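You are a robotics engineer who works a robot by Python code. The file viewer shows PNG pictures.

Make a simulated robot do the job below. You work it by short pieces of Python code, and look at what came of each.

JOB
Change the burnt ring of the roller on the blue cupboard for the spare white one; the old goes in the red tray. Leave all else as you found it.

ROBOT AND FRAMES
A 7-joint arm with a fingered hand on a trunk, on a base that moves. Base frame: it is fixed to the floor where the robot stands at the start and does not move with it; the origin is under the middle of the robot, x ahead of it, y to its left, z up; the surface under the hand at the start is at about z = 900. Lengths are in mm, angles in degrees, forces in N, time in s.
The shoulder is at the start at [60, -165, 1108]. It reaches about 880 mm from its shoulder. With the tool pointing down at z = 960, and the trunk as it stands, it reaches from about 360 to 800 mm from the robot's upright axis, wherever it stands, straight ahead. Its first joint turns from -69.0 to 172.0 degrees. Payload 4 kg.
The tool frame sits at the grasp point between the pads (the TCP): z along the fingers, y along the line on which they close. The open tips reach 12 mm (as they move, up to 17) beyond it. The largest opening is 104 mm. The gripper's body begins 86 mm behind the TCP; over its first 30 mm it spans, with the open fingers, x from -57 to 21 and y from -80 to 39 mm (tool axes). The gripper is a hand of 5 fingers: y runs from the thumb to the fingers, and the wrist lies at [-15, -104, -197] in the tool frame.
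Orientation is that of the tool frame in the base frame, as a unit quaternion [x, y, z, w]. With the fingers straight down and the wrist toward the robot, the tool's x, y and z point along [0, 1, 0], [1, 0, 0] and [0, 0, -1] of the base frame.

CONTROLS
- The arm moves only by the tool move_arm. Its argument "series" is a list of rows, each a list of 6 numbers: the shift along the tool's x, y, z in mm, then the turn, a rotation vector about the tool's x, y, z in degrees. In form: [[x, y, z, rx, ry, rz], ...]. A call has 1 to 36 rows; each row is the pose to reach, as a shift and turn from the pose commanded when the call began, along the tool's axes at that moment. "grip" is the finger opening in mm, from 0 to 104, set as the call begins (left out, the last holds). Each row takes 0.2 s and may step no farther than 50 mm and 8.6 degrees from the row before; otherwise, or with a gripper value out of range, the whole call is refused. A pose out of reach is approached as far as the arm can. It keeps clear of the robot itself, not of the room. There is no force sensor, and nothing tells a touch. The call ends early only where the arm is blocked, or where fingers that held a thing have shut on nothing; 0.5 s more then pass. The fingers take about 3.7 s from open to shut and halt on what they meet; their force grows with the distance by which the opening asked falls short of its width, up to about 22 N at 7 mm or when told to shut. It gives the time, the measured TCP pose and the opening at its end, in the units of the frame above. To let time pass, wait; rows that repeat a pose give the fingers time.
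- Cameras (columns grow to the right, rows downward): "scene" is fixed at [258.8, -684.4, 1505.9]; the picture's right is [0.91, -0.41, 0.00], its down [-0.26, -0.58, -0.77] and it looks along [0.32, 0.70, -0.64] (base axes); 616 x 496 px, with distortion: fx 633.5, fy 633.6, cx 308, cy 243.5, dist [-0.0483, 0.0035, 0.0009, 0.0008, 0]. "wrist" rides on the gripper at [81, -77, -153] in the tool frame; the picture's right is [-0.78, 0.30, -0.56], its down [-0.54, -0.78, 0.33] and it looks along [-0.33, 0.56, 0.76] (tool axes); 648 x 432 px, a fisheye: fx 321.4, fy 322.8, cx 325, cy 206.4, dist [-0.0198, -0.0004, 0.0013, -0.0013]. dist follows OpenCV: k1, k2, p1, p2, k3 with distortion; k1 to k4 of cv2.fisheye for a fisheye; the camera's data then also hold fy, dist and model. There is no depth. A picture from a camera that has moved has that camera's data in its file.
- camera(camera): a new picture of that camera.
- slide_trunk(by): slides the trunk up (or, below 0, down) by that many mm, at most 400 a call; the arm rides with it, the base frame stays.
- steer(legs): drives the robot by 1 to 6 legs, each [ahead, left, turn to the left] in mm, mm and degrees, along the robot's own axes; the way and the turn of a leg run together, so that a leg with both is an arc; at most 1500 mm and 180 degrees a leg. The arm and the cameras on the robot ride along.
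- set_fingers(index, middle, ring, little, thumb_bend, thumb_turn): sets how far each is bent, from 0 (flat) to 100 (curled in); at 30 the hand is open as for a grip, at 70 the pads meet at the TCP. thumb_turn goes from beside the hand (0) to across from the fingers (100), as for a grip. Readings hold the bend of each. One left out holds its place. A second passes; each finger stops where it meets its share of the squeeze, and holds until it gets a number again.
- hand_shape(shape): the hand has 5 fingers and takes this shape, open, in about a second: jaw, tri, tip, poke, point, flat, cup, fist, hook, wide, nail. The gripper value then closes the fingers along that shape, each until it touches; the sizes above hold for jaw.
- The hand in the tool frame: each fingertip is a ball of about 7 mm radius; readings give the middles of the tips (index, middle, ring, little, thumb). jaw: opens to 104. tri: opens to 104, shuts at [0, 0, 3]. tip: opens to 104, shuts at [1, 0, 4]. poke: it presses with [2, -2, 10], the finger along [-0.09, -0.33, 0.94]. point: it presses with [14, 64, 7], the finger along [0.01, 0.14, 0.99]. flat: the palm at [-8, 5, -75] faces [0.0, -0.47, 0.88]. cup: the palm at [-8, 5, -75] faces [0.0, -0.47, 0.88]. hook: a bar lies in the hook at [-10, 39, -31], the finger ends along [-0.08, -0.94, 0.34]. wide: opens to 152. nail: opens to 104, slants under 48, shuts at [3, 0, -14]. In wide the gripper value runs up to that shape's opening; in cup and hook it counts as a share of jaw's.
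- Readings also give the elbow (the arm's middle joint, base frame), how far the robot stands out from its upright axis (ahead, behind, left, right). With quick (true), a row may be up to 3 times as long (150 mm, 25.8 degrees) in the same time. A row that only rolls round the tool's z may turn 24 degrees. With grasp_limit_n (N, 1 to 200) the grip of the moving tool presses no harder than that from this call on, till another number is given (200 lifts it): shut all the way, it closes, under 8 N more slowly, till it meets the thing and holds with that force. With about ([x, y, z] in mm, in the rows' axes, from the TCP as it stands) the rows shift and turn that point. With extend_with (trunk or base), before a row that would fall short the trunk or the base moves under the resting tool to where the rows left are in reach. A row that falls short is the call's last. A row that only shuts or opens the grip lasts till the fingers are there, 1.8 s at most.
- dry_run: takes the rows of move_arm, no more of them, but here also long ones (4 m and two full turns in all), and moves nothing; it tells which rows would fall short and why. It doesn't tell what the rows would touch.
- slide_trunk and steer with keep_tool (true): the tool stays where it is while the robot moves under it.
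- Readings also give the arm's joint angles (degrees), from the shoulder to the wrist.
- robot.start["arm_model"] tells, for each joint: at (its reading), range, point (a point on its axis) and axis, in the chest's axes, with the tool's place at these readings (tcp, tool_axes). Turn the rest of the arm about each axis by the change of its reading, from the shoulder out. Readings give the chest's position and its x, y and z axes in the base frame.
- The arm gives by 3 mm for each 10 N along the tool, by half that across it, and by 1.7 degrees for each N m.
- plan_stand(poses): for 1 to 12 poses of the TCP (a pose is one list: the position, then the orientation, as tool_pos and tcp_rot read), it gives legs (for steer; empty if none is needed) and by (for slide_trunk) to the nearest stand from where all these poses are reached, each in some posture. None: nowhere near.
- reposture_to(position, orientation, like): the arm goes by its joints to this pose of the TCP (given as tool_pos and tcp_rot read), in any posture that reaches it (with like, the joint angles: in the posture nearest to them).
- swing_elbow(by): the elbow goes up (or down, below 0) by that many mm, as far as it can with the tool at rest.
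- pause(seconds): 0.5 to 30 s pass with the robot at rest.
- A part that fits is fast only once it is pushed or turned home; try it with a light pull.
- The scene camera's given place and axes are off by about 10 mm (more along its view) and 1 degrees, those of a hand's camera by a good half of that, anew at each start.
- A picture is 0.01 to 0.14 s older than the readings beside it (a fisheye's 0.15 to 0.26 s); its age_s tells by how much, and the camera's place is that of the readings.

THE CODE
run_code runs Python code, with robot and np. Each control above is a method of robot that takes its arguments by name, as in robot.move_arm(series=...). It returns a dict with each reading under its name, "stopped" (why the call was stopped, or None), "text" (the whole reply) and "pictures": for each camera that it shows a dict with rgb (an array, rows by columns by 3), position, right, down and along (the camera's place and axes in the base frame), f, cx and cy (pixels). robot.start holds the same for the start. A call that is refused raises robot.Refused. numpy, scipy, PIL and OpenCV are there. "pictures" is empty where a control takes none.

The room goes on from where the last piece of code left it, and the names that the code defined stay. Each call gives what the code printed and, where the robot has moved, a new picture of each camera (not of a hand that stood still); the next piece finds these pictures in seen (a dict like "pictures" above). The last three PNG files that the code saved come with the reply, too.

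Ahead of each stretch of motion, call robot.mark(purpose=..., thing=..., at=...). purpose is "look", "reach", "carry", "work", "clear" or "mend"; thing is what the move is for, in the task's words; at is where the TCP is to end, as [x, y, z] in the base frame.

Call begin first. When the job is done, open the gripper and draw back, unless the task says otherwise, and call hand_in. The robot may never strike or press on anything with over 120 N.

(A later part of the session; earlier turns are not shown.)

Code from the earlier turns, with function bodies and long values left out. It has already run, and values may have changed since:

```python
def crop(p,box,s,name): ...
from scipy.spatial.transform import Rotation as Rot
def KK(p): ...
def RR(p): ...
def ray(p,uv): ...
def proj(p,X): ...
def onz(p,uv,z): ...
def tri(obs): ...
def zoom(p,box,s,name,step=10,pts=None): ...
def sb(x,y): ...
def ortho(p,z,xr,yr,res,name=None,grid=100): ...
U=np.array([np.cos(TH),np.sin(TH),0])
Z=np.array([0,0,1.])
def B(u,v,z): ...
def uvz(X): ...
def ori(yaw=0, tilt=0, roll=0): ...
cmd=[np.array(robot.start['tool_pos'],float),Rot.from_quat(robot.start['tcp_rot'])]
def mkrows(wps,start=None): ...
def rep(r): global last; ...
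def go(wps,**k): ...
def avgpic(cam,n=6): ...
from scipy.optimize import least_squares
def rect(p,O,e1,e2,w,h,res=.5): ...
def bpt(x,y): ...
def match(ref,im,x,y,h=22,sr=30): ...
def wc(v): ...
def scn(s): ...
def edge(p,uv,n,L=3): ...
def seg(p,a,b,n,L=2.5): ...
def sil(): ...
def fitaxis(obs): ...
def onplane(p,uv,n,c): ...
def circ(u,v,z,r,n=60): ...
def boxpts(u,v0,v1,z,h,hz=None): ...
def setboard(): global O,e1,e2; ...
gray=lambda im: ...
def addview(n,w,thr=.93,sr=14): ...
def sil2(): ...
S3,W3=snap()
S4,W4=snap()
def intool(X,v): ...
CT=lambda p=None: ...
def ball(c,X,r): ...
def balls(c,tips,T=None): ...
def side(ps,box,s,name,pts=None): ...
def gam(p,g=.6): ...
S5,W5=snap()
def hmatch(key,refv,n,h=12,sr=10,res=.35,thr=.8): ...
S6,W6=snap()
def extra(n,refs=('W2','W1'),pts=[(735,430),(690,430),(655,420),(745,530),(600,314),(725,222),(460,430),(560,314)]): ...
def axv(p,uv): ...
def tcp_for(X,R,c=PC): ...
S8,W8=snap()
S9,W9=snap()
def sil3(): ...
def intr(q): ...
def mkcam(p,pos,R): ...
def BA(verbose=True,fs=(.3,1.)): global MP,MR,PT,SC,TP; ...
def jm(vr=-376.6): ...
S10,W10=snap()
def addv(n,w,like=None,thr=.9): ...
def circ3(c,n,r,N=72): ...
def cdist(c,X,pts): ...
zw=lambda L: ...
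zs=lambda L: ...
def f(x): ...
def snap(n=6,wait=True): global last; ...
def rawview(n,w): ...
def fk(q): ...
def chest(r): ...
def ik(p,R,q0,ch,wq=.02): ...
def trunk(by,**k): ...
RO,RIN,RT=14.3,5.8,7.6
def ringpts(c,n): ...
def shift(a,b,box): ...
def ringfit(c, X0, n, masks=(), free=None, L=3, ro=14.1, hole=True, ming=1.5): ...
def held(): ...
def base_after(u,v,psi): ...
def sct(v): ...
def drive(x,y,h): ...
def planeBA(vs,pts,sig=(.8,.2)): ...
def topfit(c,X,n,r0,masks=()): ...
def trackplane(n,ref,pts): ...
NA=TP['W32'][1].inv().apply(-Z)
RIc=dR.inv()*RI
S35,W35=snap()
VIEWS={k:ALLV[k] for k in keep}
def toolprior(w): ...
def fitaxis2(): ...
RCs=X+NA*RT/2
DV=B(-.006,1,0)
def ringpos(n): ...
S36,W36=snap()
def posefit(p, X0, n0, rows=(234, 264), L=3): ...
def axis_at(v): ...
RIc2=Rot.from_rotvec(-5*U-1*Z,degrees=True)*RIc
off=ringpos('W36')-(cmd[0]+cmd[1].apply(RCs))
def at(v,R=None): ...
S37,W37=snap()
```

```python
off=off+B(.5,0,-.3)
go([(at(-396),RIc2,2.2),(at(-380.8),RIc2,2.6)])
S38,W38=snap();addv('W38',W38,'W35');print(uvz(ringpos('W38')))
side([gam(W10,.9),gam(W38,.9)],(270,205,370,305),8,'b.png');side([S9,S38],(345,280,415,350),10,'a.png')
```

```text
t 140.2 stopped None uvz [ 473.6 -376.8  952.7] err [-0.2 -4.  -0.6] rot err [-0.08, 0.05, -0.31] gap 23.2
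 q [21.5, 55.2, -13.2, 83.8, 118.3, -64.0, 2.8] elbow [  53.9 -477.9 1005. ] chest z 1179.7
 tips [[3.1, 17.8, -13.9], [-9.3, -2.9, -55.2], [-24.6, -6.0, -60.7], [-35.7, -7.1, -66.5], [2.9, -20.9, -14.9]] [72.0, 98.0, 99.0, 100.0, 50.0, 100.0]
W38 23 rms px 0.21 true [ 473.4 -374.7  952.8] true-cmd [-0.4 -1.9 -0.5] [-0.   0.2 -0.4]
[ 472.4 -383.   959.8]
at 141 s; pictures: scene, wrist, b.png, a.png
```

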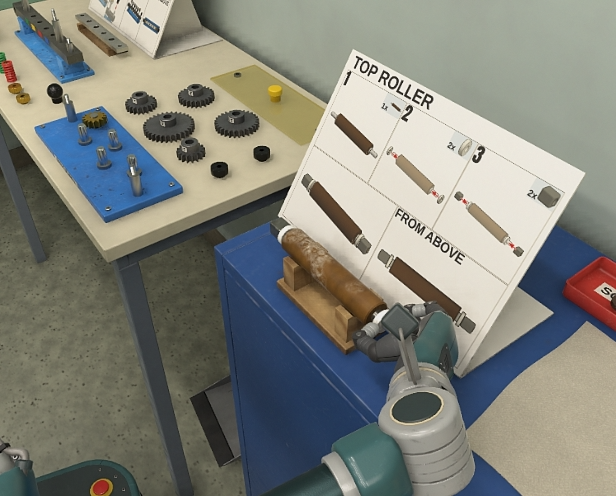

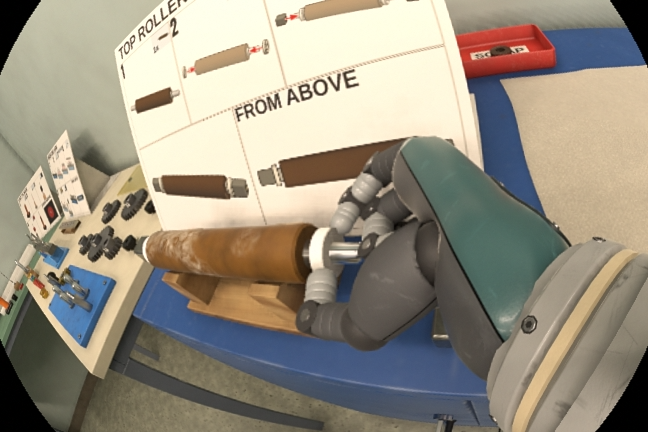

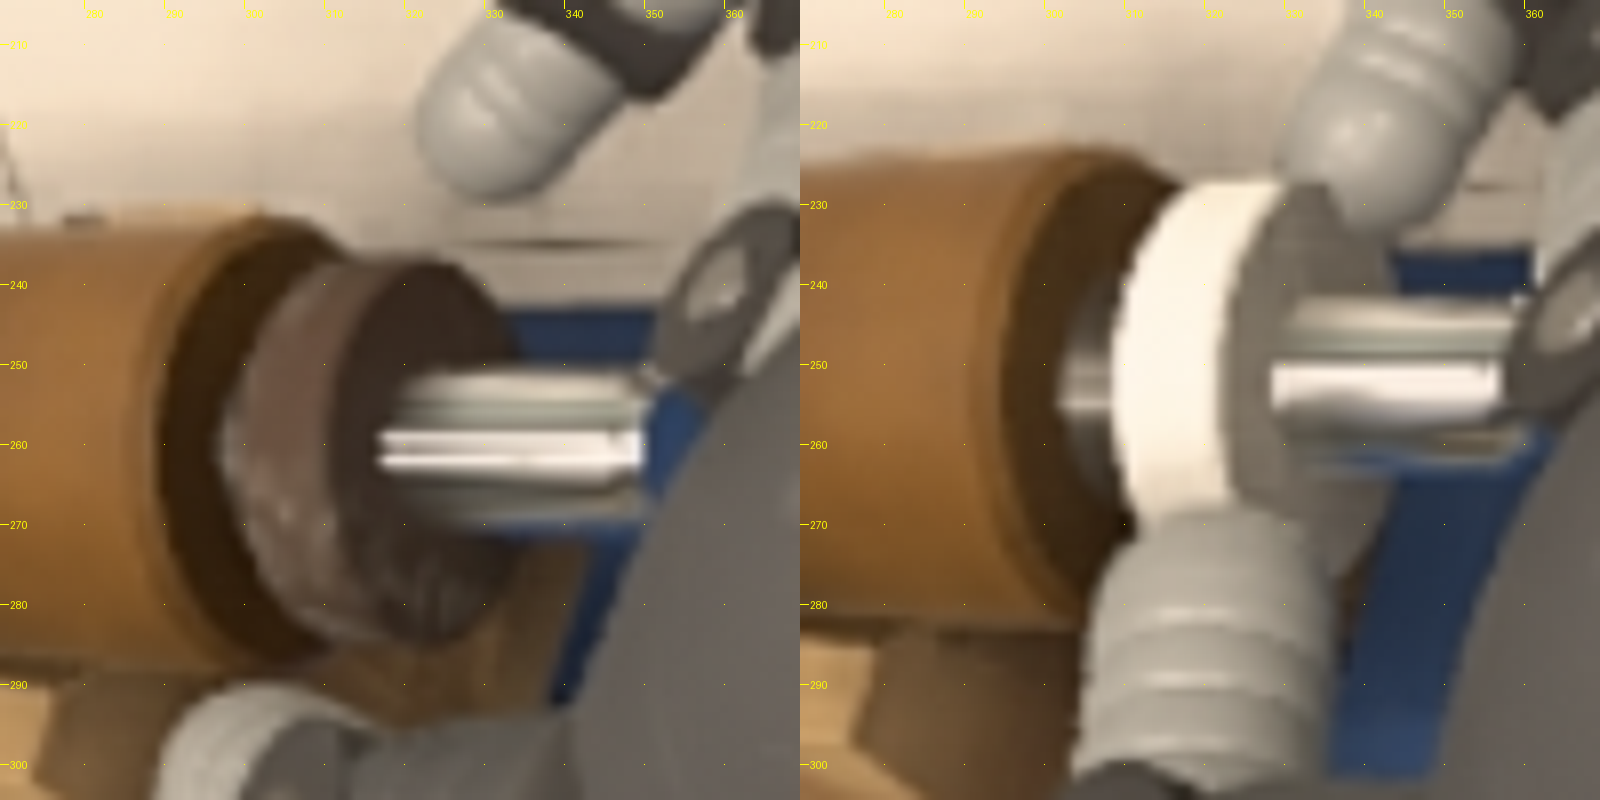

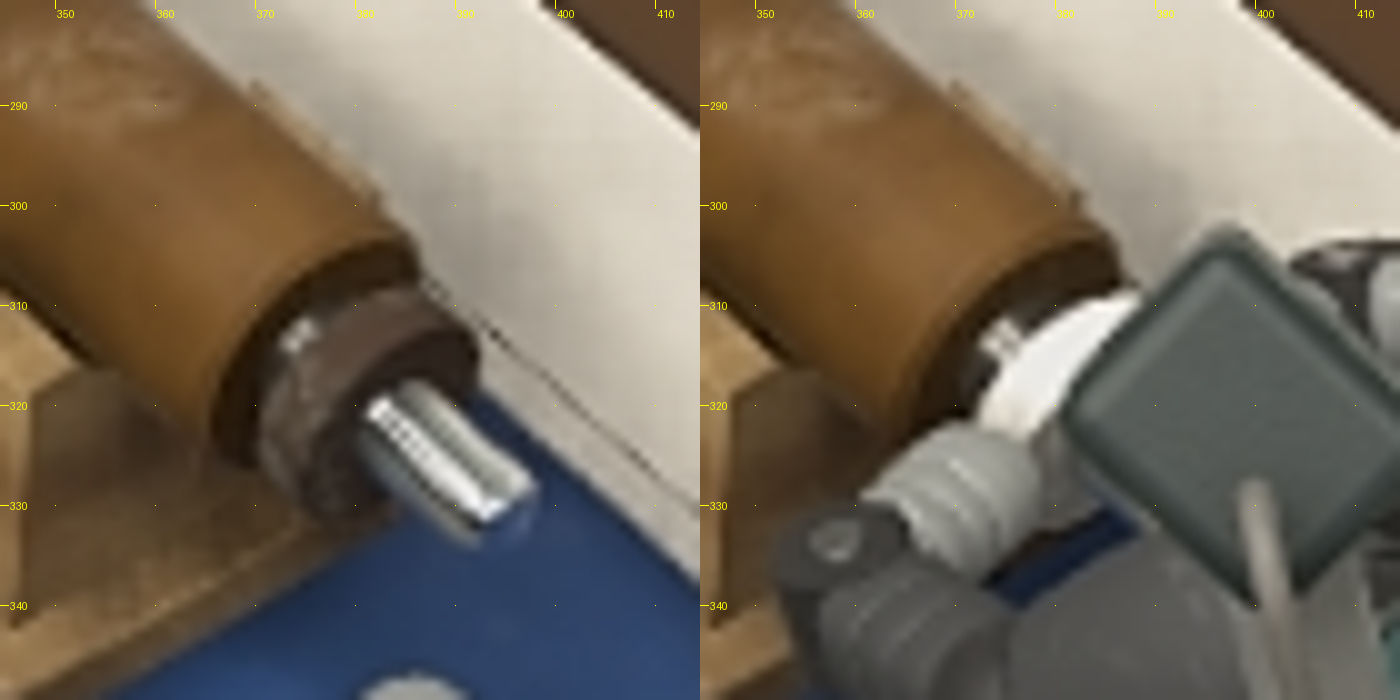

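```python
print('middle knuckle',onplane(CT(),(366,244),np.array([1,0,0]),-1),'journal tip',intool(B(472.5,-404.2,960),'W38'))
PC=np.array([0,-.8,3.6]);BI=B(-.5,.8,-.4)
RP=Rot.from_rotvec(1*Z,degrees=True)*RIc2
def at2(v): return B(472.5-.006*(v+404),v,960)-RP.apply(PC)-BI
robot.mark(purpose='reach',thing='spare white ring',at=at2(-383.5).tolist())
go([(at(-383),RIc2)],grip=42)
go([(at2(-383.8),RP,6)])
rep(robot.hand_shape(shape='tip'))
S39,W39=snap(wait=False);addv('W39',W39,'W35');print('ring in tool',intool(B(472.4,-382.5,960),'W39'))
side([gam(W10,.9),gam(W39,.9)],(270,205,370,305),8,'b.png');side([S9,S39],(345,280,415,350),10,'a.png')
```

```text
middle knuckle [ -1.   -1.9 -39.4] journal tip [ -7.   -0.1 -29.6]
t 141.3 stopped None uvz [ 474.8 -374.8  952.8] err [ 1.   0.2 -0.5] rot err [0.03, 0.06, -0.19] gap 25.7
 q [21.7, 55.1, -13.2, 83.4, 118.3, -64.3, 2.6] elbow [  53.5 -477.6 1002.7] chest z 1179.9
 tips [[2.5, 19.1, -14.4], [-8.0, -2.6, -56.9], [-24.8, -5.3, -62.9], [-37.3, -6.5, -69.9], [2.1, -21.8, -14.7]] [71.0, 99.0, 100.0, 100.0, 50.0, 100.0]
t 142.4 stopped None uvz [ 473.7 -387.1  962.2] err [0.  0.8 0.2] rot err [0.25, 0.19, -0.04] gap 42.2
 q [24.2, 55.2, -13.3, 80.4, 119.1, -67.9, 1.7] elbow [  58.9 -478.5 1006.4] chest z 1179.9
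 tips [[0.8, 27.5, -13.5], [-8.8, -3.5, -46.9], [-24.3, -7.3, -56.1], [-36.8, -7.0, -62.2], [1.5, -31.1, -14.6]] [63.0, 93.0, 95.0, 97.0, 41.0, 100.0]
t 143.3 stopped None uvz [ 473.8 -387.2  962.1] err [0.1 0.6 0.1] rot err [0.21, 0.24, -0.12] gap 98.0
 q [24.2, 55.2, -13.3, 80.4, 119.1, -67.9, 1.7] elbow [  58.9 -478.5 1006.4] chest z 1179.9
 tips [[0.0, 55.2, 4.0], [-8.8, -3.5, -46.9], [-25.6, -7.3, -55.1], [-35.9, -7.3, -61.9], [1.6, -58.8, 1.8]] [32.0, 93.0, 95.0, 96.0, 32.0, 96.0]
W39 24 rms px 0.13 true [ 473.2 -387.2  961.5] true-cmd [-0.4  0.6 -0.5] [ 0.1  0.4 -0.2]
ring in tool [ 0.8 -0.9  4.9]
at 143 s; pictures: scene, wrist, b.png, a.png
```

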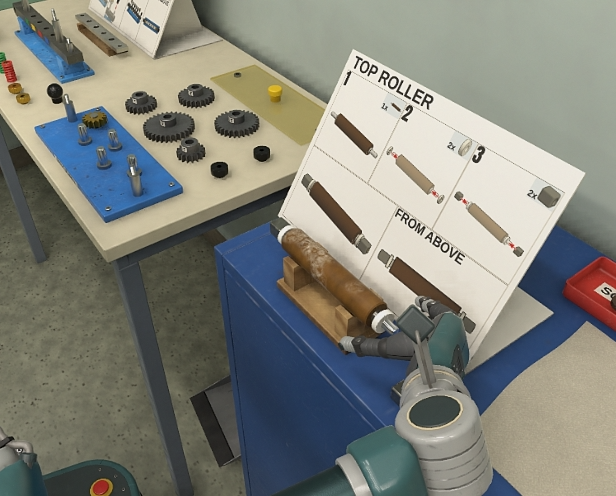

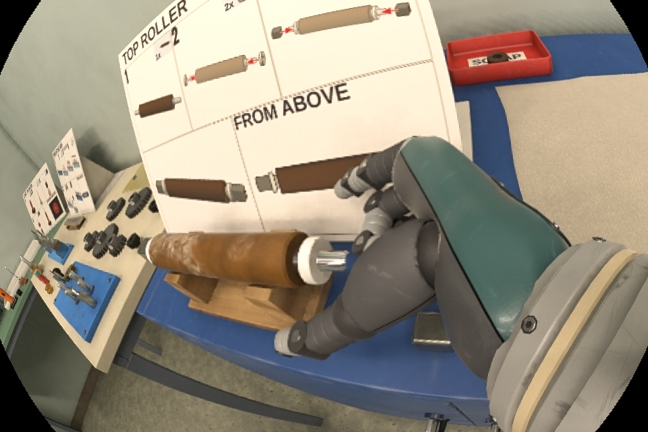

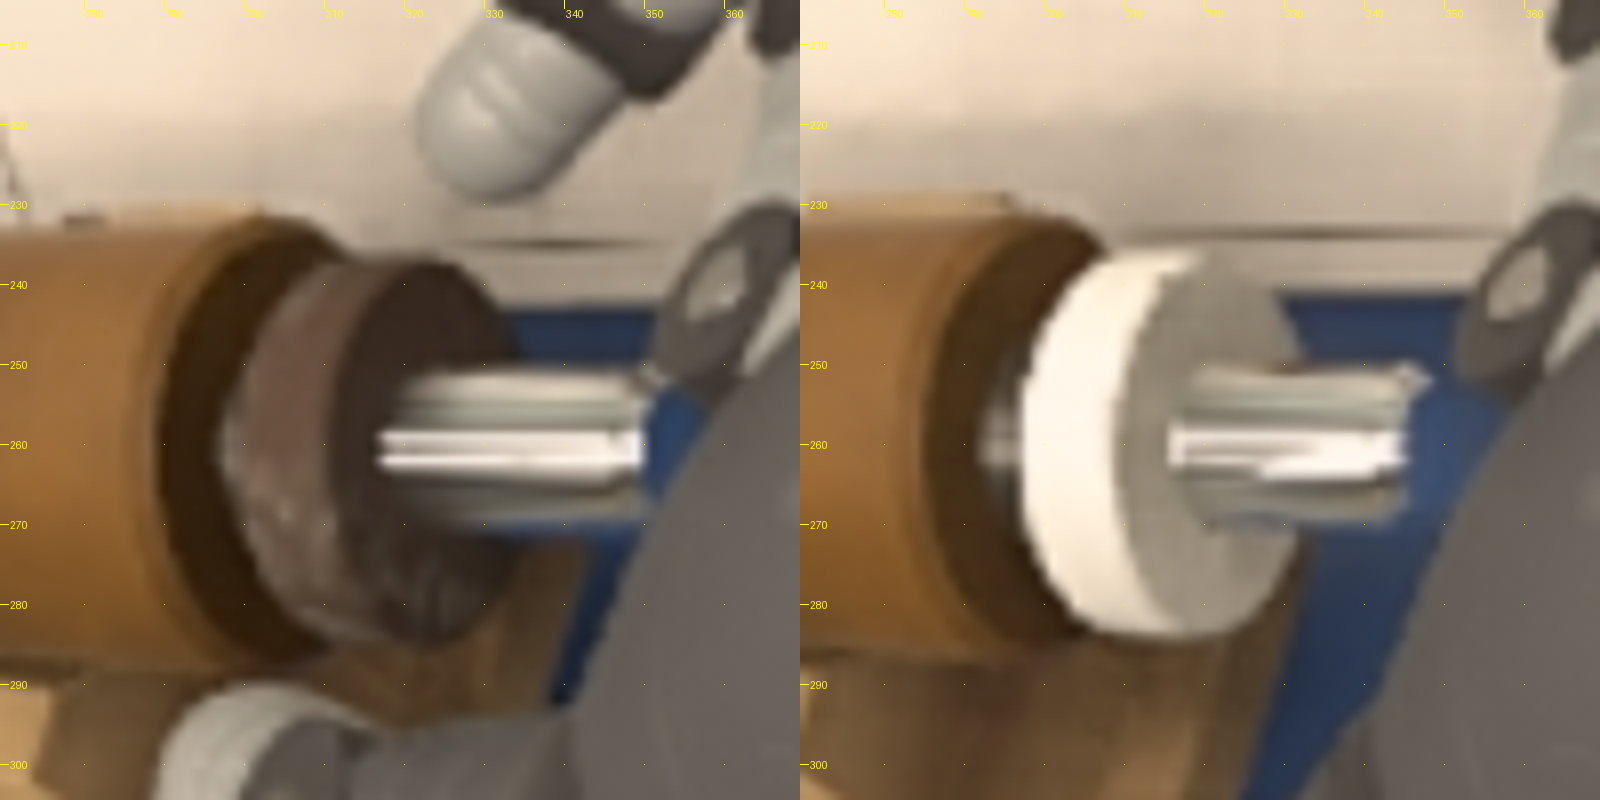

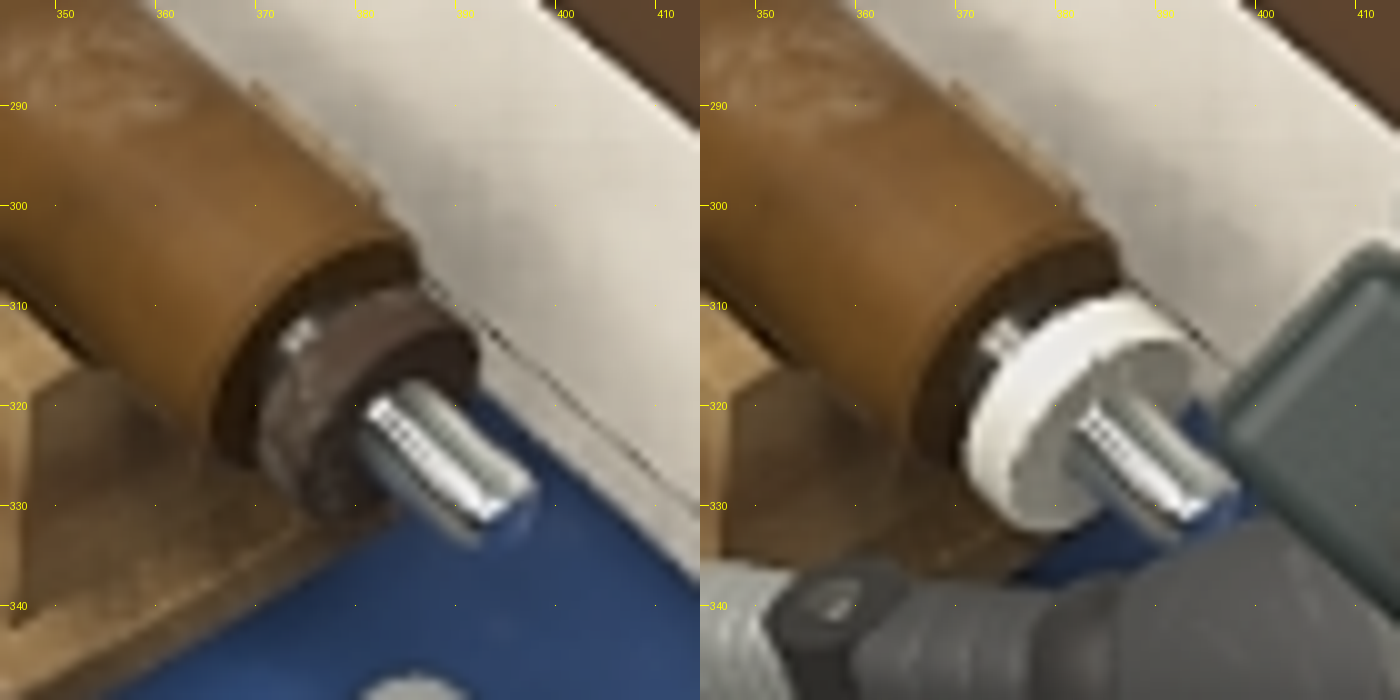

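```python
robot.mark(purpose='work',thing='spare white ring',at=(cmd[0]+4*DV).tolist())
P0=cmd[0]+DV*.5
go([(P0,RP)],grip=0,grasp_limit_n=12)
if last['finger_gap']>26: rep(robot.pause(seconds=1))
S40,W40=snap();rep(last);addv('W40',W40,'W39')
go([(P0+4.2*DV,RP,1.1)])
S41,W41=snap();addv('W41',W41,'W39')
side([gam(W40,.9),gam(W41,.9)],(270,205,370,305),8,'b.png');side([S40,S41],(345,280,415,350),10,'a.png')
```

```text
t 148.8 stopped None uvz [ 475.  -386.6  962.7] err [1.3 0.7 0.7] rot err [0.21, 0.24, -0.12] gap 30.3
 q [24.2, 55.2, -13.3, 80.6, 119.1, -67.7, 1.9] elbow [  58.9 -478.5 1006.4] chest z 1180.9
 tips [[0.5, 16.7, 4.1], [-9.7, -3.9, -47.7], [-24.3, -6.7, -56.2], [-35.8, -7.9, -62.6], [0.4, -25.6, 2.2]] [63.0, 94.0, 96.0, 97.0, 55.0, 100.0]
t 149.8 stopped None uvz [ 475.5 -386.7  962.8] err [1.8 0.6 0.8] rot err [0.14, 0.27, -0.29] gap 25.1
 q [24.2, 55.2, -13.3, 80.6, 119.1, -67.7, 1.9] elbow [  61.6 -480.7 1008.5] chest z 1180.9
 tips [[0.9, 15.0, 4.0], [-7.9, -3.3, -57.4], [-23.8, -6.4, -64.3], [-34.9, -6.6, -70.0], [1.1, -22.1, 1.7]] [63.0, 100.0, 100.0, 100.0, 57.0, 100.0]
t 150.3 stopped None uvz [ 475.4 -386.7  962.8] err [1.7 0.6 0.8] rot err [0.14, 0.27, -0.29] gap 25.1
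 q [24.2, 55.2, -13.3, 80.6, 119.1, -67.7, 1.9] elbow [  61.6 -480.7 1008.5] chest z 1180.9
 tips [[0.9, 15.0, 4.0], [-8.1, -2.5, -59.6], [-24.4, -5.1, -65.5], [-36.8, -4.7, -69.7], [1.1, -22.1, 1.7]] [63.0, 100.0, 100.0, 100.0, 57.0, 100.0]
W40 19 rms px 0.05 true [ 474.6 -386.5  961.8] true-cmd [ 0.9  0.8 -0.2] [ 0.1  0.3 -0.2]
t 151.3 stopped None uvz [ 475.2 -384.3  962.8] err [ 1.6 -1.2  0.8] rot err [0.14, 0.27, -0.29] gap 25.1
 q [23.9, 55.2, -13.3, 81.4, 118.8, -67.1, 2.4] elbow [  62.1 -478.8 1007.4] chest z 1180.1
 tips [[0.9, 15.0, 4.0], [-8.1, -2.5, -59.6], [-24.7, -3.9, -66.4], [-36.8, -4.7, -69.7], [-0.2, -21.9, 2.4]] [63.0, 100.0, 100.0, 100.0, 57.0, 100.0]
W41 18 rms px 0.03 true [ 474.7 -383.9  962.2] true-cmd [ 1.  -0.8  0.1] [ 0.1  0.3 -0.3]
at 152 s; pictures: scene, wrist, b.png, a.png
```

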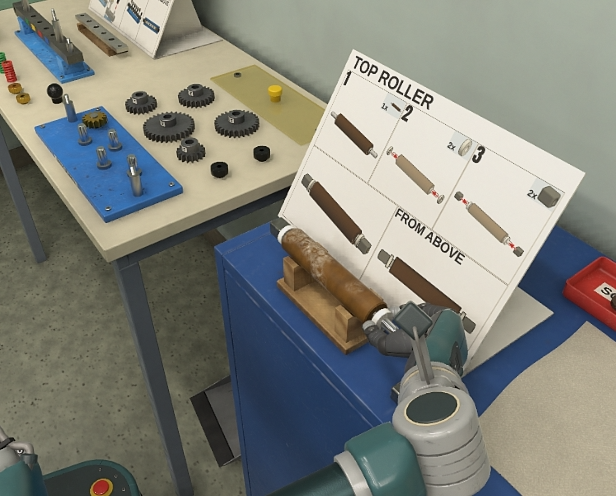

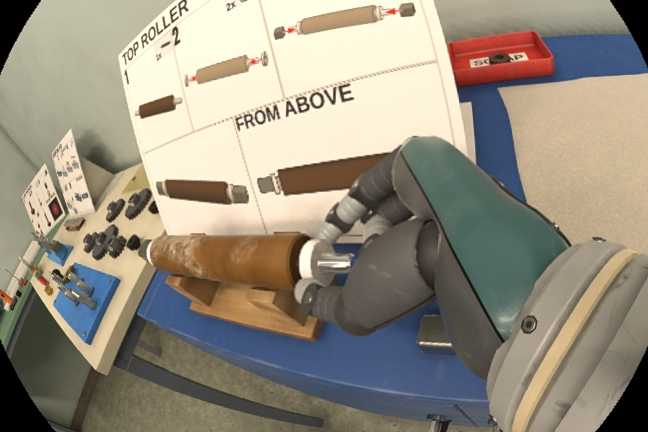

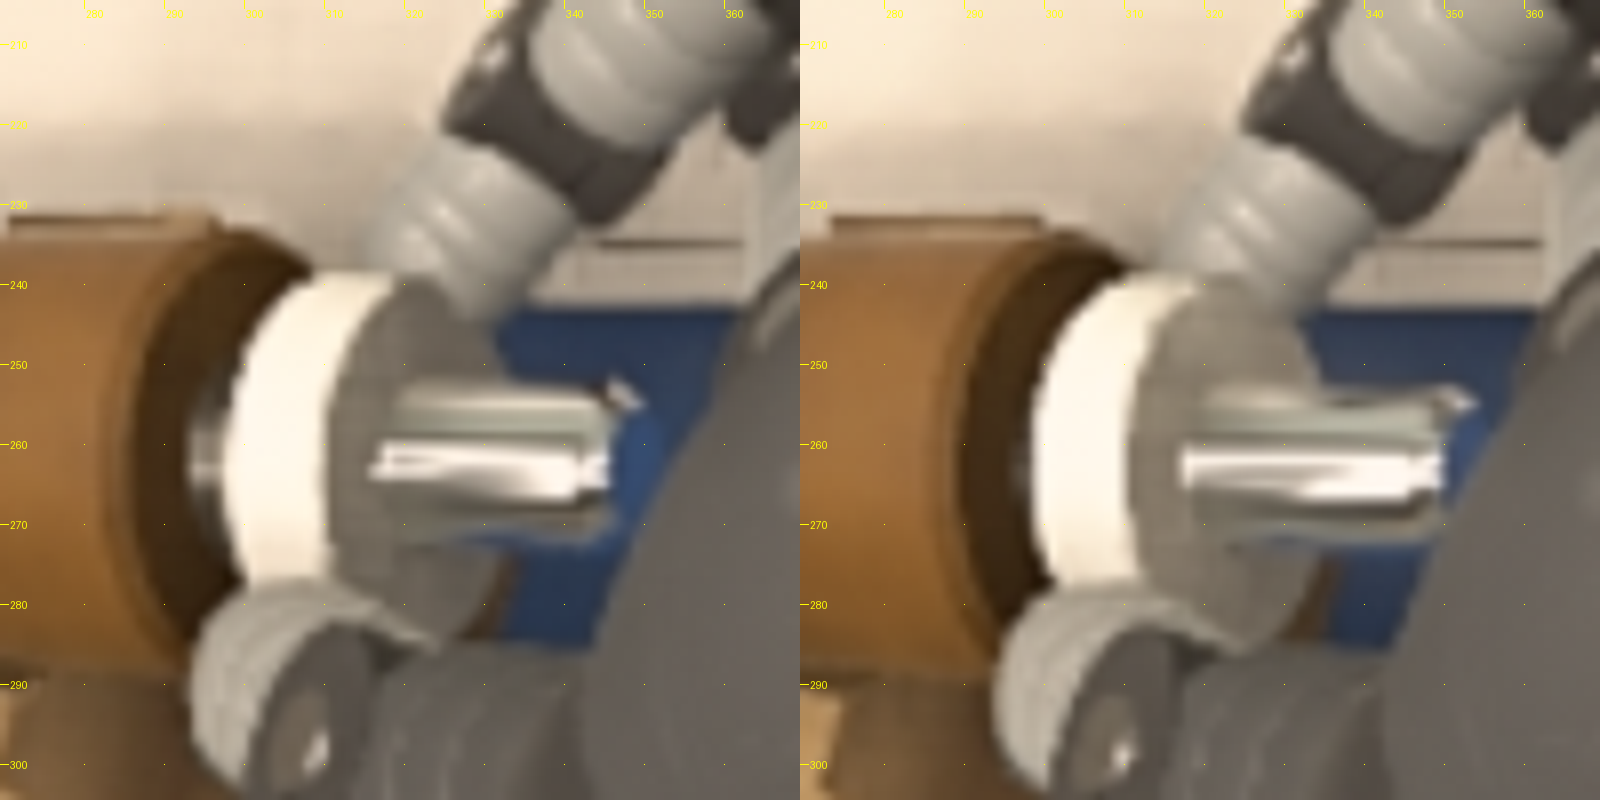

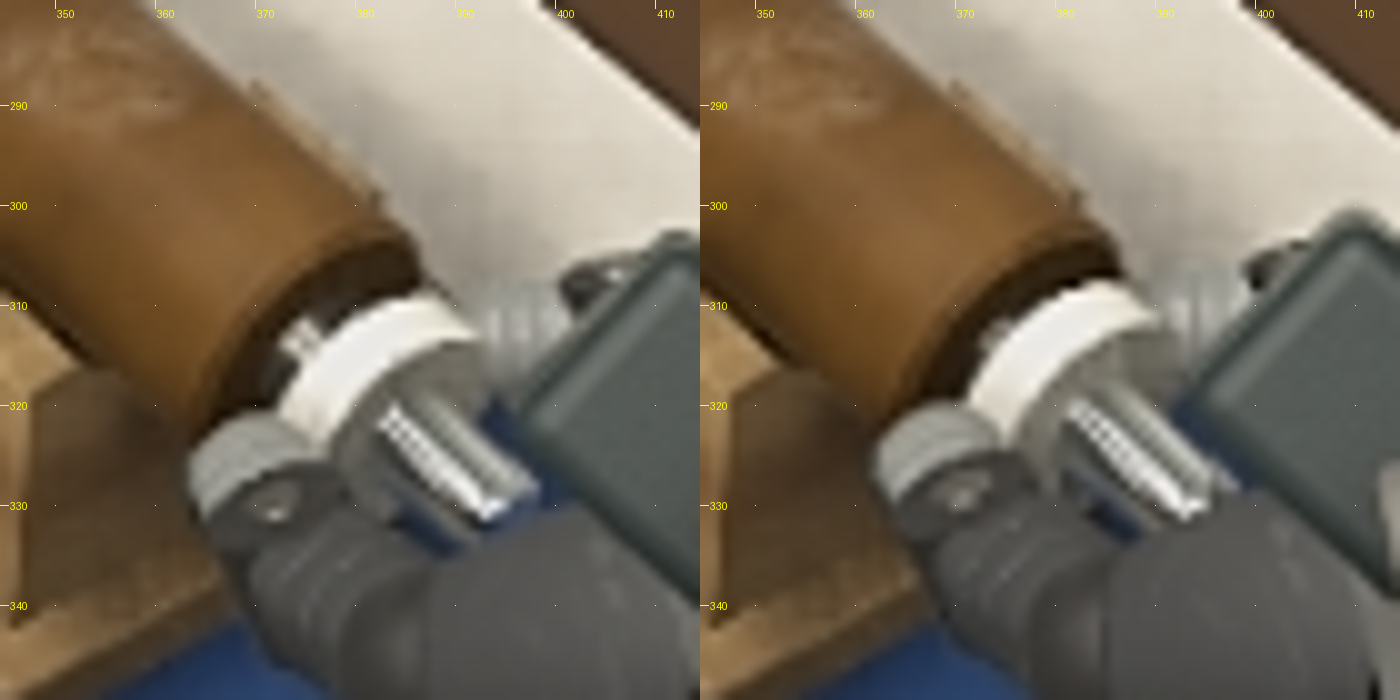

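```python
go([(P0+5.7*DV,RP,.8)])
S42,W42=snap();addv('W42',W42,'W39')
robot.mark(purpose='clear',thing='spare white ring',at=(P0-34*DV).tolist())
go([(P0+3.2*DV,RP)],grip=44)
if last['finger_gap']<38: rep(robot.pause(seconds=.7))
BL_=B(452.3,-451,924)
robot.mark(purpose='reach',thing='end block of the roller',at=B(452.3,-451,913.5).tolist())
go([(P0-34*DV,RP,10),(B(466,-444,957),ori(0,40),10),(B(454,-451,937),ori(0,8),10),(BL_,ori(),7)])
S43,W43=snap();addv('W43',W43,'W6')
VIEWS['W8']=W8;addv('W8',W8,'W6')
side([gam(W8,.8),gam(W43,.8)],(270,205,370,325),7,'b.png');side([S9,S42],(345,280,415,350),10,'a.png');side([W6,W43],(200,60,330,200),6,'c.png')
```

```text
t 152.3 stopped None uvz [ 475.6 -382.9  962.8] err [ 2.  -1.3  0.8] rot err [0.02, 0.17, -0.27] gap 25.1
 q [23.8, 55.2, -13.3, 81.6, 118.8, -67.0, 2.5] elbow [  61.3 -479.  1007.5] chest z 1180.1
 tips [[0.9, 15.0, 4.0], [-8.1, -2.5, -59.6], [-24.7, -3.9, -66.4], [-36.8, -4.7, -69.7], [-0.2, -21.9, 2.4]] [63.0, 100.0, 100.0, 100.0, 58.0, 100.0]
W42 18 rms px 0.06 true [ 474.5 -383.1  962.4] true-cmd [ 0.9 -1.5  0.4] [ 0.   0.3 -0.4]
t 153.5 stopped None uvz [ 473.6 -383.   962.1] err [-0.1  1.1  0.1] rot err [0.19, 0.1, -0.2] gap 27.0
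 q [24.0, 55.2, -13.3, 81.3, 118.9, -67.3, 2.4] elbow [  59.8 -478.2 1007.8] chest z 1179.5
 tips [[0.9, 18.4, 3.6], [-8.1, -2.5, -59.6], [-24.7, -3.9, -66.4], [-36.8, -4.7, -69.7], [-0.2, -24.2, 1.9]] [61.0, 100.0, 100.0, 100.0, 57.0, 100.0]
t 154.2 stopped None uvz [ 473.6 -382.9  961.7] err [-0.1  1.2 -0.3] rot err [0.14, 0.23, 0.07] gap 43.2
 q [24.1, 55.1, -13.4, 81.2, 118.9, -67.4, 2.3] elbow [  59.8 -478.2 1007.8] chest z 1179.5
 tips [[0.0, 28.6, 3.9], [-8.3, -3.6, -47.8], [-24.8, -6.1, -58.9], [-36.9, -7.4, -63.9], [-1.5, -30.0, 2.9]] [52.0, 94.0, 98.0, 97.0, 54.0, 100.0]
t 157.7 stopped None uvz [ 453.3 -449.8  924.8] err [1.  1.2 0.8] rot err [0.25, 0.05, -0.26] gap 43.4
 q [30.8, 69.8, -28.3, 106.4, 65.7, -62.6, 14.4] elbow [  35.3 -513.3 1082. ] chest z 1179.3
 tips [[0.0, 28.6, 3.9], [-9.2, -3.9, -47.2], [-25.0, -7.1, -55.9], [-35.7, -8.4, -61.9], [-0.1, -29.8, 3.6]] [52.0, 93.0, 95.0, 96.0, 54.0, 100.0]
W43 4 rms px 0.15 true [ 452.8 -449.4  923.9] true-cmd [ 0.5  1.6 -0.1] [ 0.3  0.2 -0.2]
W8 3 rms px 0.02 true [ 452.4 -449.9  912.7] true-cmd [0.4 2.1 0.4] [ 0.2  0.2 -0.1]
at 158 s; pictures: scene, wrist, b.png, a.png, c.png
```

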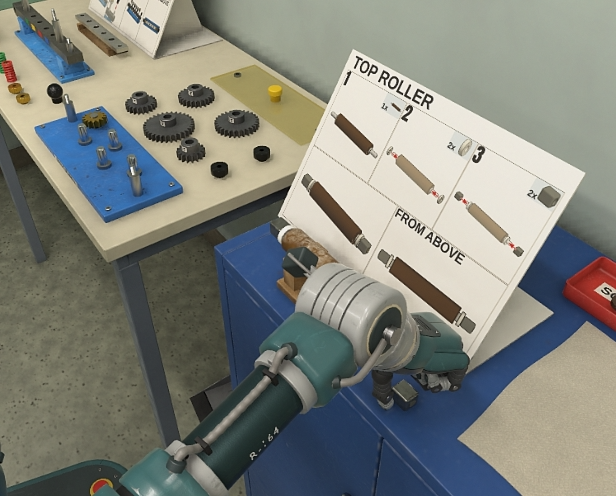

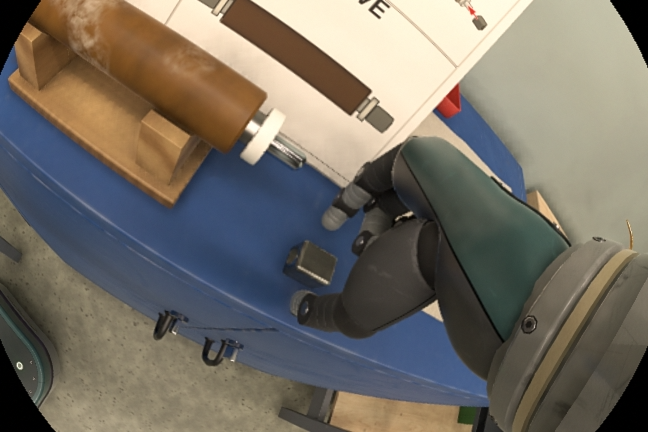

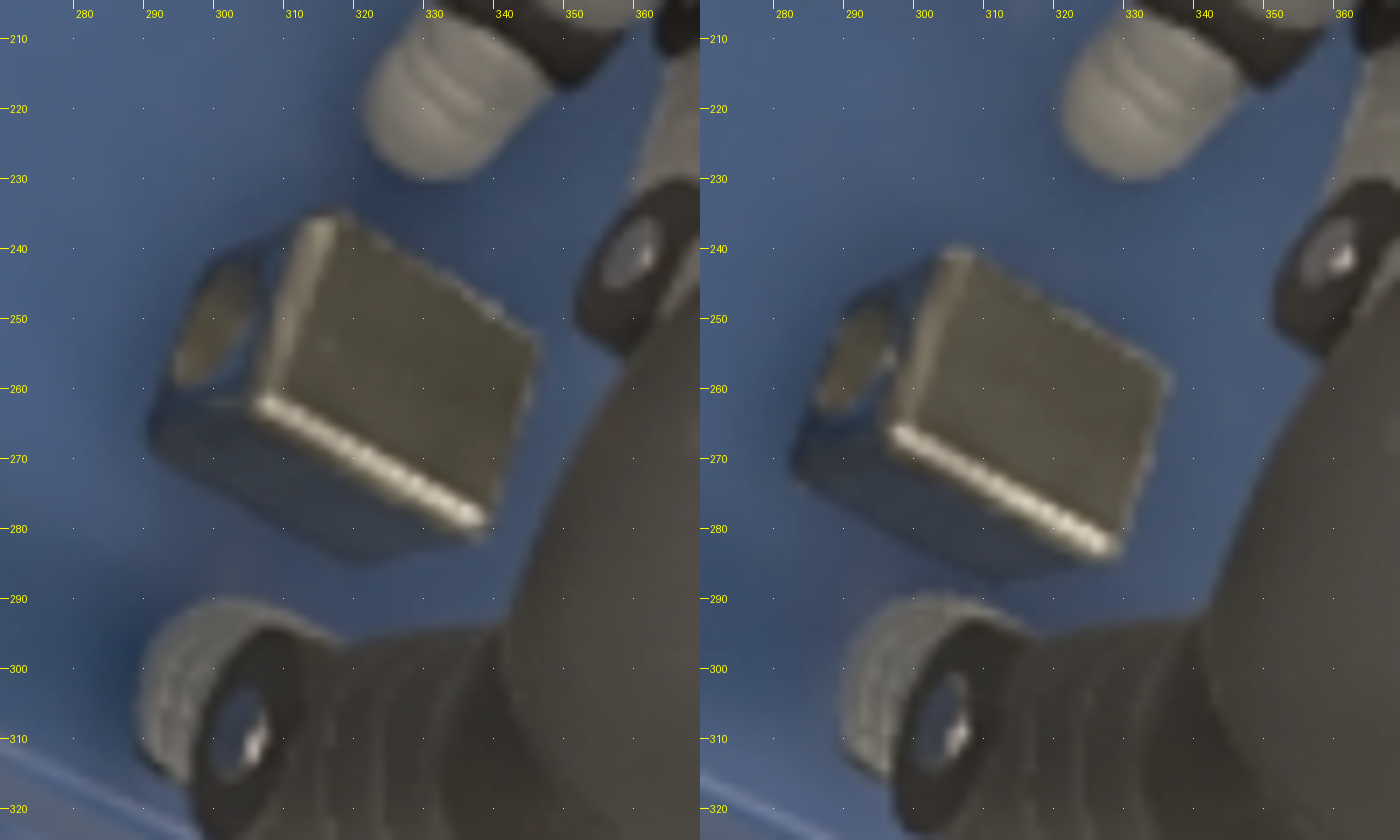

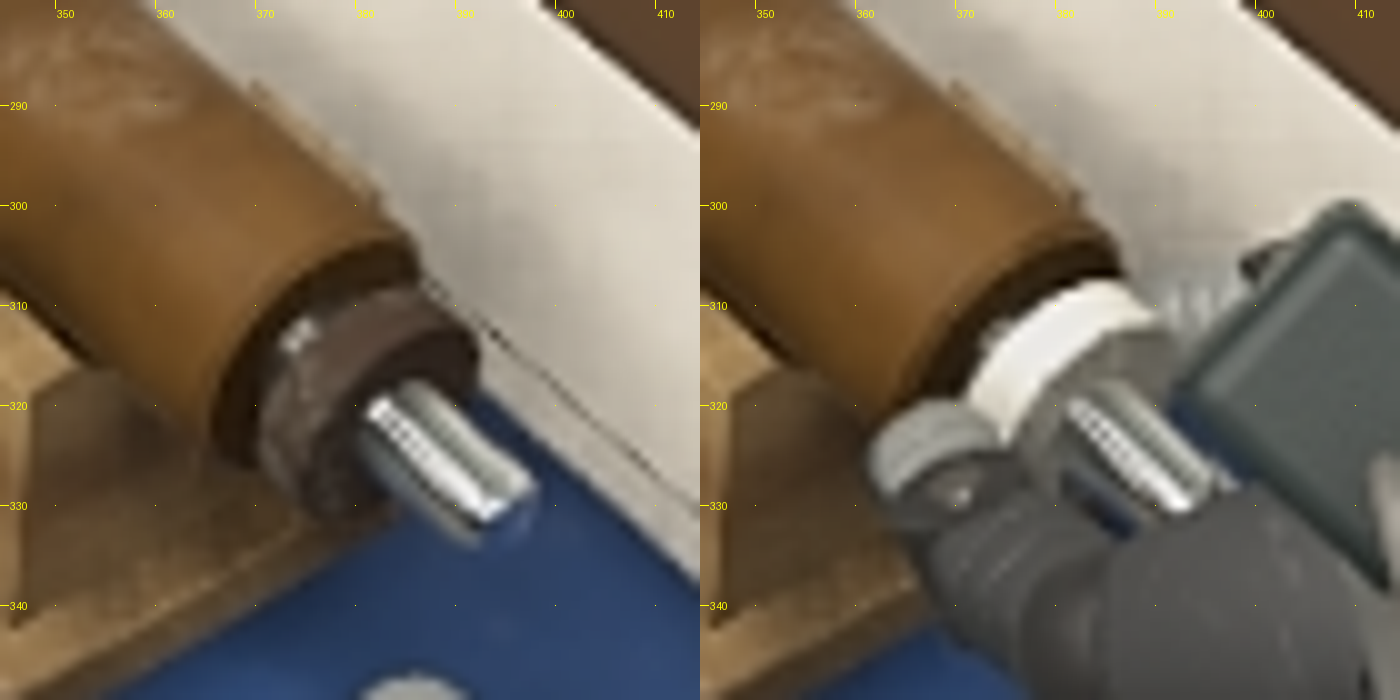

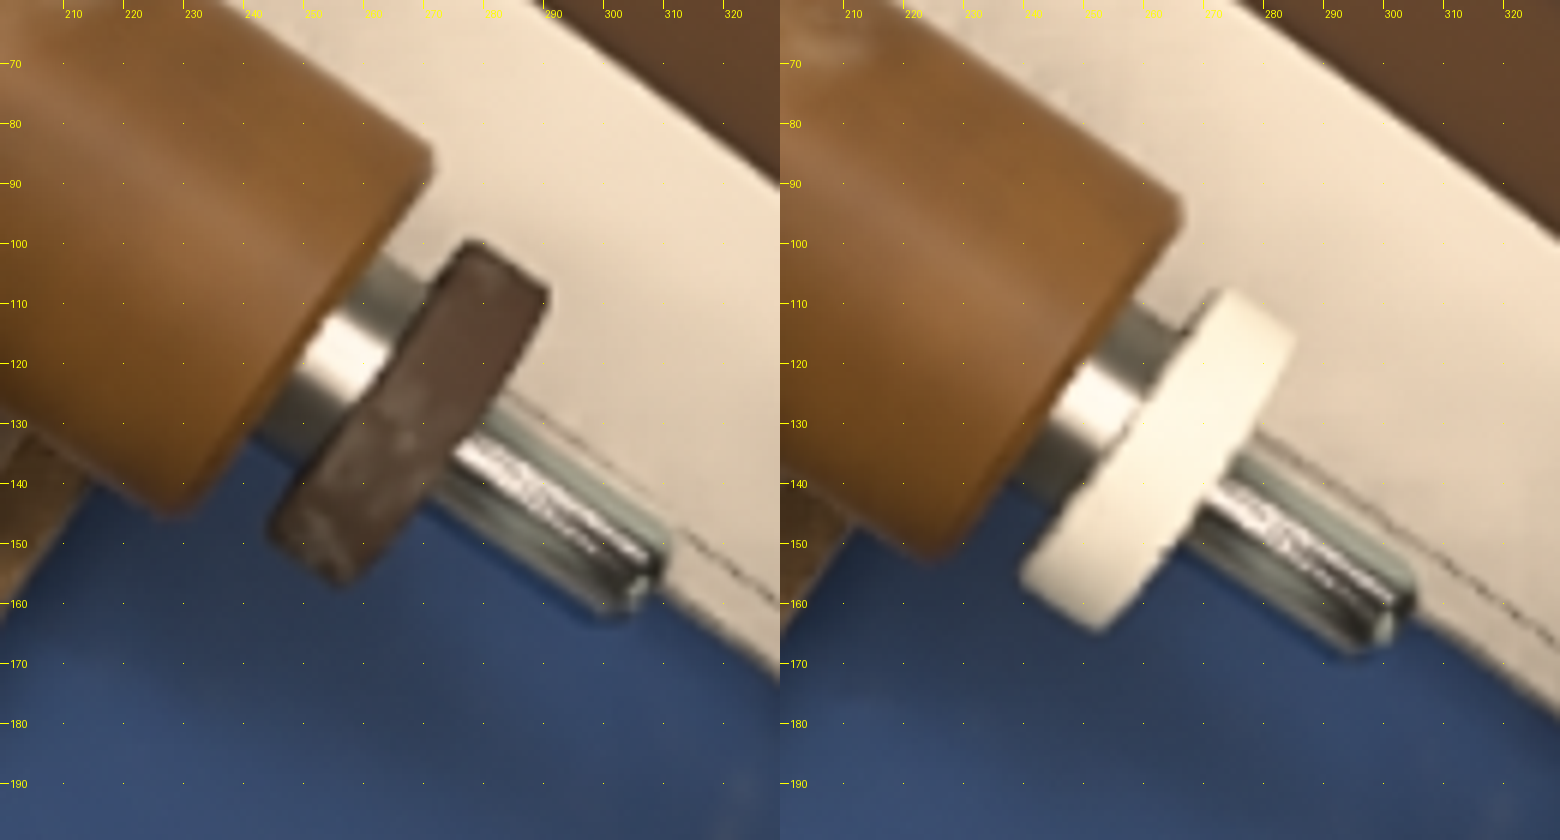

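```python
GB=B(451.8,-451.6,913.2)
go([(GB+Z*3,ori(),4),(GB,ori(),3)],grip=32)
go([(GB,ori())],grip=0,grasp_limit_n=18)
S44,W44=snap();rep(last);addv('W44',W44,'W8')
VIEWS['W3']=W3;addv('W3',W3,'W2');VIEWS['W4']=W4;addv('W4',W4,'W2')
print('block vs first grip',shift(W6,W44,(300,234,348,282)),'at release',shift(W6,W8,(296,236,330,270)),shift(W6,W44,(296,236,330,270)))
c=CT();b0=np.array([0,-2,-5.]);J=np.array([proj(c,b0+e)[0]-proj(c,b0)[0] for e in np.eye(3)]).T;print(np.round(J,2).tolist())
side([gam(W6,.8),gam(W44,.8)],(270,205,370,325),7,'b.png')
```

```text
t 159.2 stopped None uvz [ 451.1 -450.6  913. ] err [-0.7  1.  -0.2] rot err [0.32, -0.04, -0.26] gap 30.3
 q [29.5, 69.8, -28.5, 106.1, 65.2, -61.1, 14.3] elbow [  30.8 -509.  1079.5] chest z 1179.3
 tips [[0.5, 19.9, 4.1], [-9.4, -3.8, -48.4], [-25.0, -7.1, -55.9], [-35.7, -8.4, -61.9], [0.3, -20.4, 2.6]] [60.0, 94.0, 95.0, 96.0, 58.0, 100.0]
t 160.7 stopped None uvz [ 451.  -450.2  912.5] err [-0.8  1.4 -0.7] rot err [0.32, -0.04, -0.26] gap 16.4
 q [29.5, 69.7, -28.5, 106.1, 65.1, -61.1, 14.4] elbow [  30.8 -509.  1079.5] chest z 1179.3
 tips [[0.2, 14.1, 4.1], [-8.7, -2.6, -52.0], [-24.6, -7.7, -60.5], [-36.4, -6.6, -66.1], [-0.1, -15.0, 2.8]] [65.0, 96.0, 98.0, 99.0, 63.0, 100.0]
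t 161.2 stopped None uvz [ 451.  -450.2  912.6] err [-0.8  1.4 -0.6] rot err [0.32, -0.04, -0.26] gap 16.4
 q [29.5, 69.7, -28.5, 106.1, 65.1, -61.1, 14.4] elbow [  30.8 -509.  1079.5] chest z 1179.3
 tips [[0.6, 14.4, 4.4], [-8.5, -3.1, -55.8], [-25.1, -8.0, -64.4], [-36.3, -6.9, -69.3], [-0.1, -15.0, 2.8]] [65.0, 99.0, 100.0, 100.0, 63.0, 100.0]
W44 1 rms px 0.01 true [ 451.4 -449.9  913.3] true-cmd [-0.4  1.7  0.1] [ 0.3  0.2 -0.1]
W3 16 rms px 0.1 true [ 475.  -397.5  958.8] true-cmd [0.5 2.  0.3] [ 0.2 -0.  -0.1]
W4 16 rms px 0.33 true [ 475.  -404.9  958.6] true-cmd [0.5 3.6 0.1] [ 0.2 -0.  -0.1]
block vs first grip (0.81, -0.6, -0.97) at release (0.89, -2.61, 1.11) (0.9, -1.16, -0.55)
[[-1.34, 0.51, -0.96], [-0.83, -1.47, 0.36]]
at 161 s; pictures: scene, wrist, b.png
```

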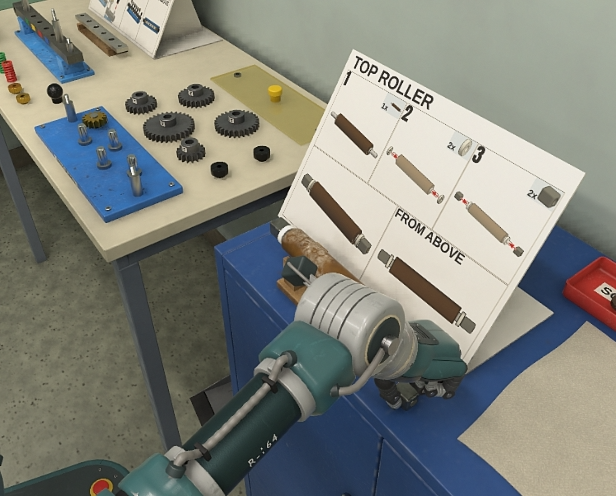

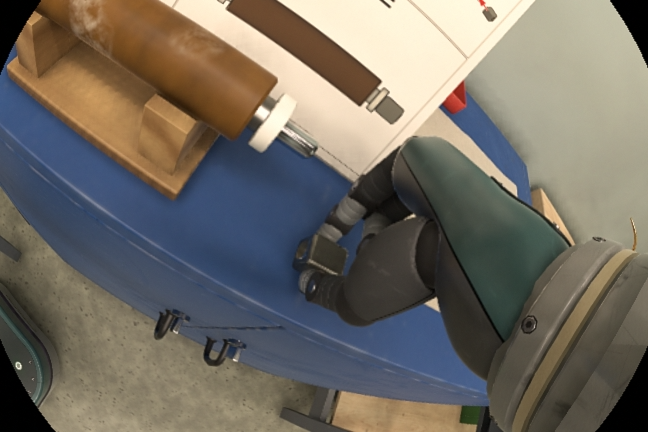

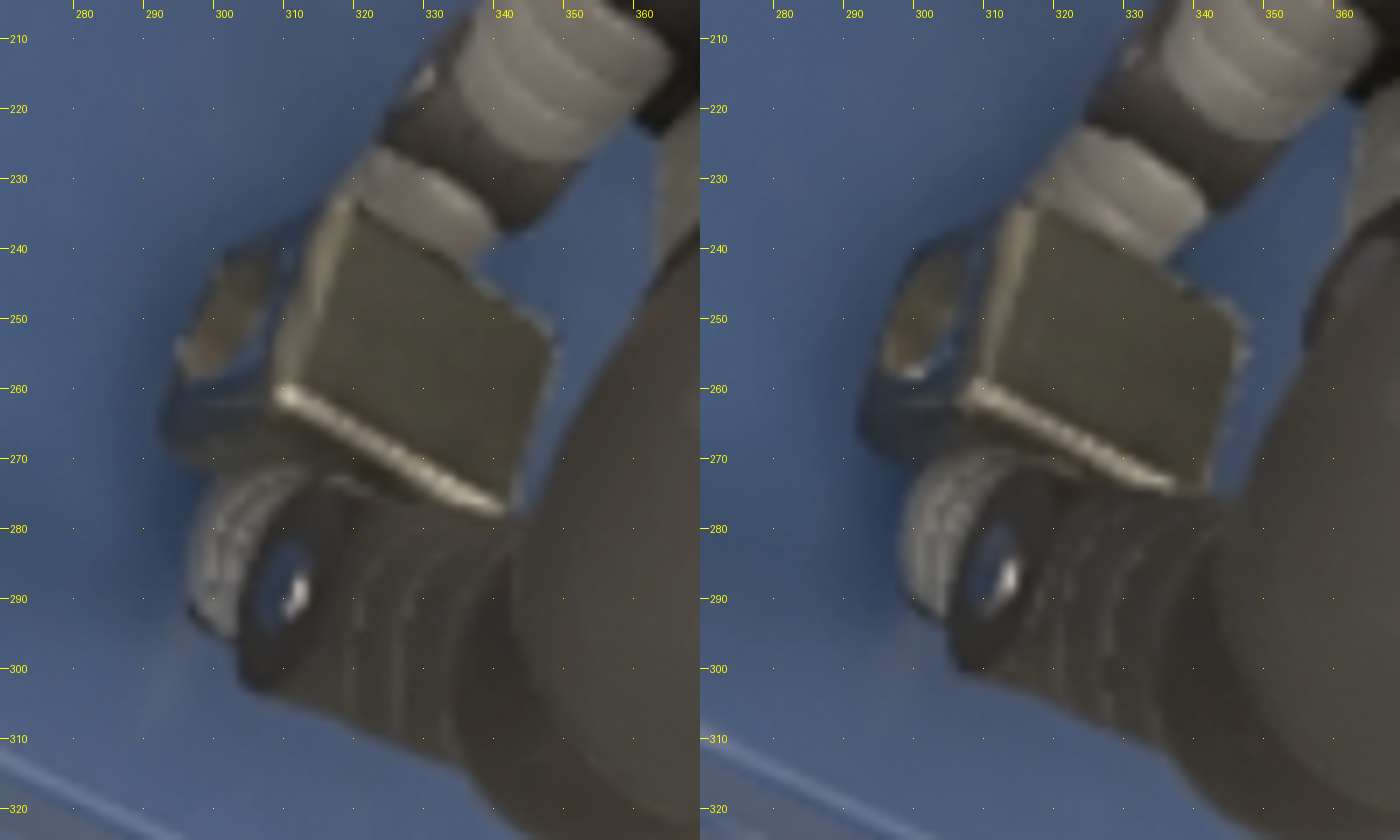

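```python
HOME=B(473.6,-396.9,961.6);BI=B(.2,1.7,0)
robot.mark(purpose='carry',thing='end block of the roller',at=(HOME-26*DV).tolist())
go([(GB+Z*14,ori(),7),(B(466,-446,950),ori(),12),(HOME-36*DV-BI,ori(),9),(HOME-25*DV-BI,ori(),4)])
S45,W45=snap();addv('W45',W45,'W3');print('target',uvz(HOME-25*DV),shift(W44,W45,(296,236,330,270)),shift(W5,W45,(296,236,330,270)))
VIEWS['W5']=W5;addv('W5',W5,'W3')
side([gam(W5,.8),gam(W45,.8)],(250,195,360,305),7,'b.png');side([S5,S45],(370,300,440,370),10,'a.png')
```

```text
t 163.6 stopped None uvz [ 474.7 -422.4  963.2] err [1.1 1.2 1.6] rot err [0.32, -0.04, -0.1] gap 15.9
 q [39.5, 64.1, -29.5, 107.3, 63.4, -72.1, 17.4] elbow [  69.5 -504.8 1071. ] chest z 1179.3
 tips [[0.6, 14.4, 4.4], [-8.3, -2.4, -59.2], [-25.1, -3.7, -66.0], [-36.7, -4.9, -71.0], [-0.1, -15.0, 2.8]] [64.0, 100.0, 100.0, 100.0, 64.0, 100.0]
W45 10 rms px 0.04 true [ 474.  -421.7  961.9] true-cmd [0.4 1.9 0.3] [ 0.4  0.1 -0.2]
target [ 473.8 -421.9  961.6] (0.82, -0.92, -0.7) (0.89, -1.63, -1.32)
W5 10 rms px 0.05 true [ 474.9 -425.7  958.7] true-cmd [0.3 5.8 0.2] [ 0.1  0.2 -0.2]
at 164 s; pictures: scene, wrist, b.png, a.png
```

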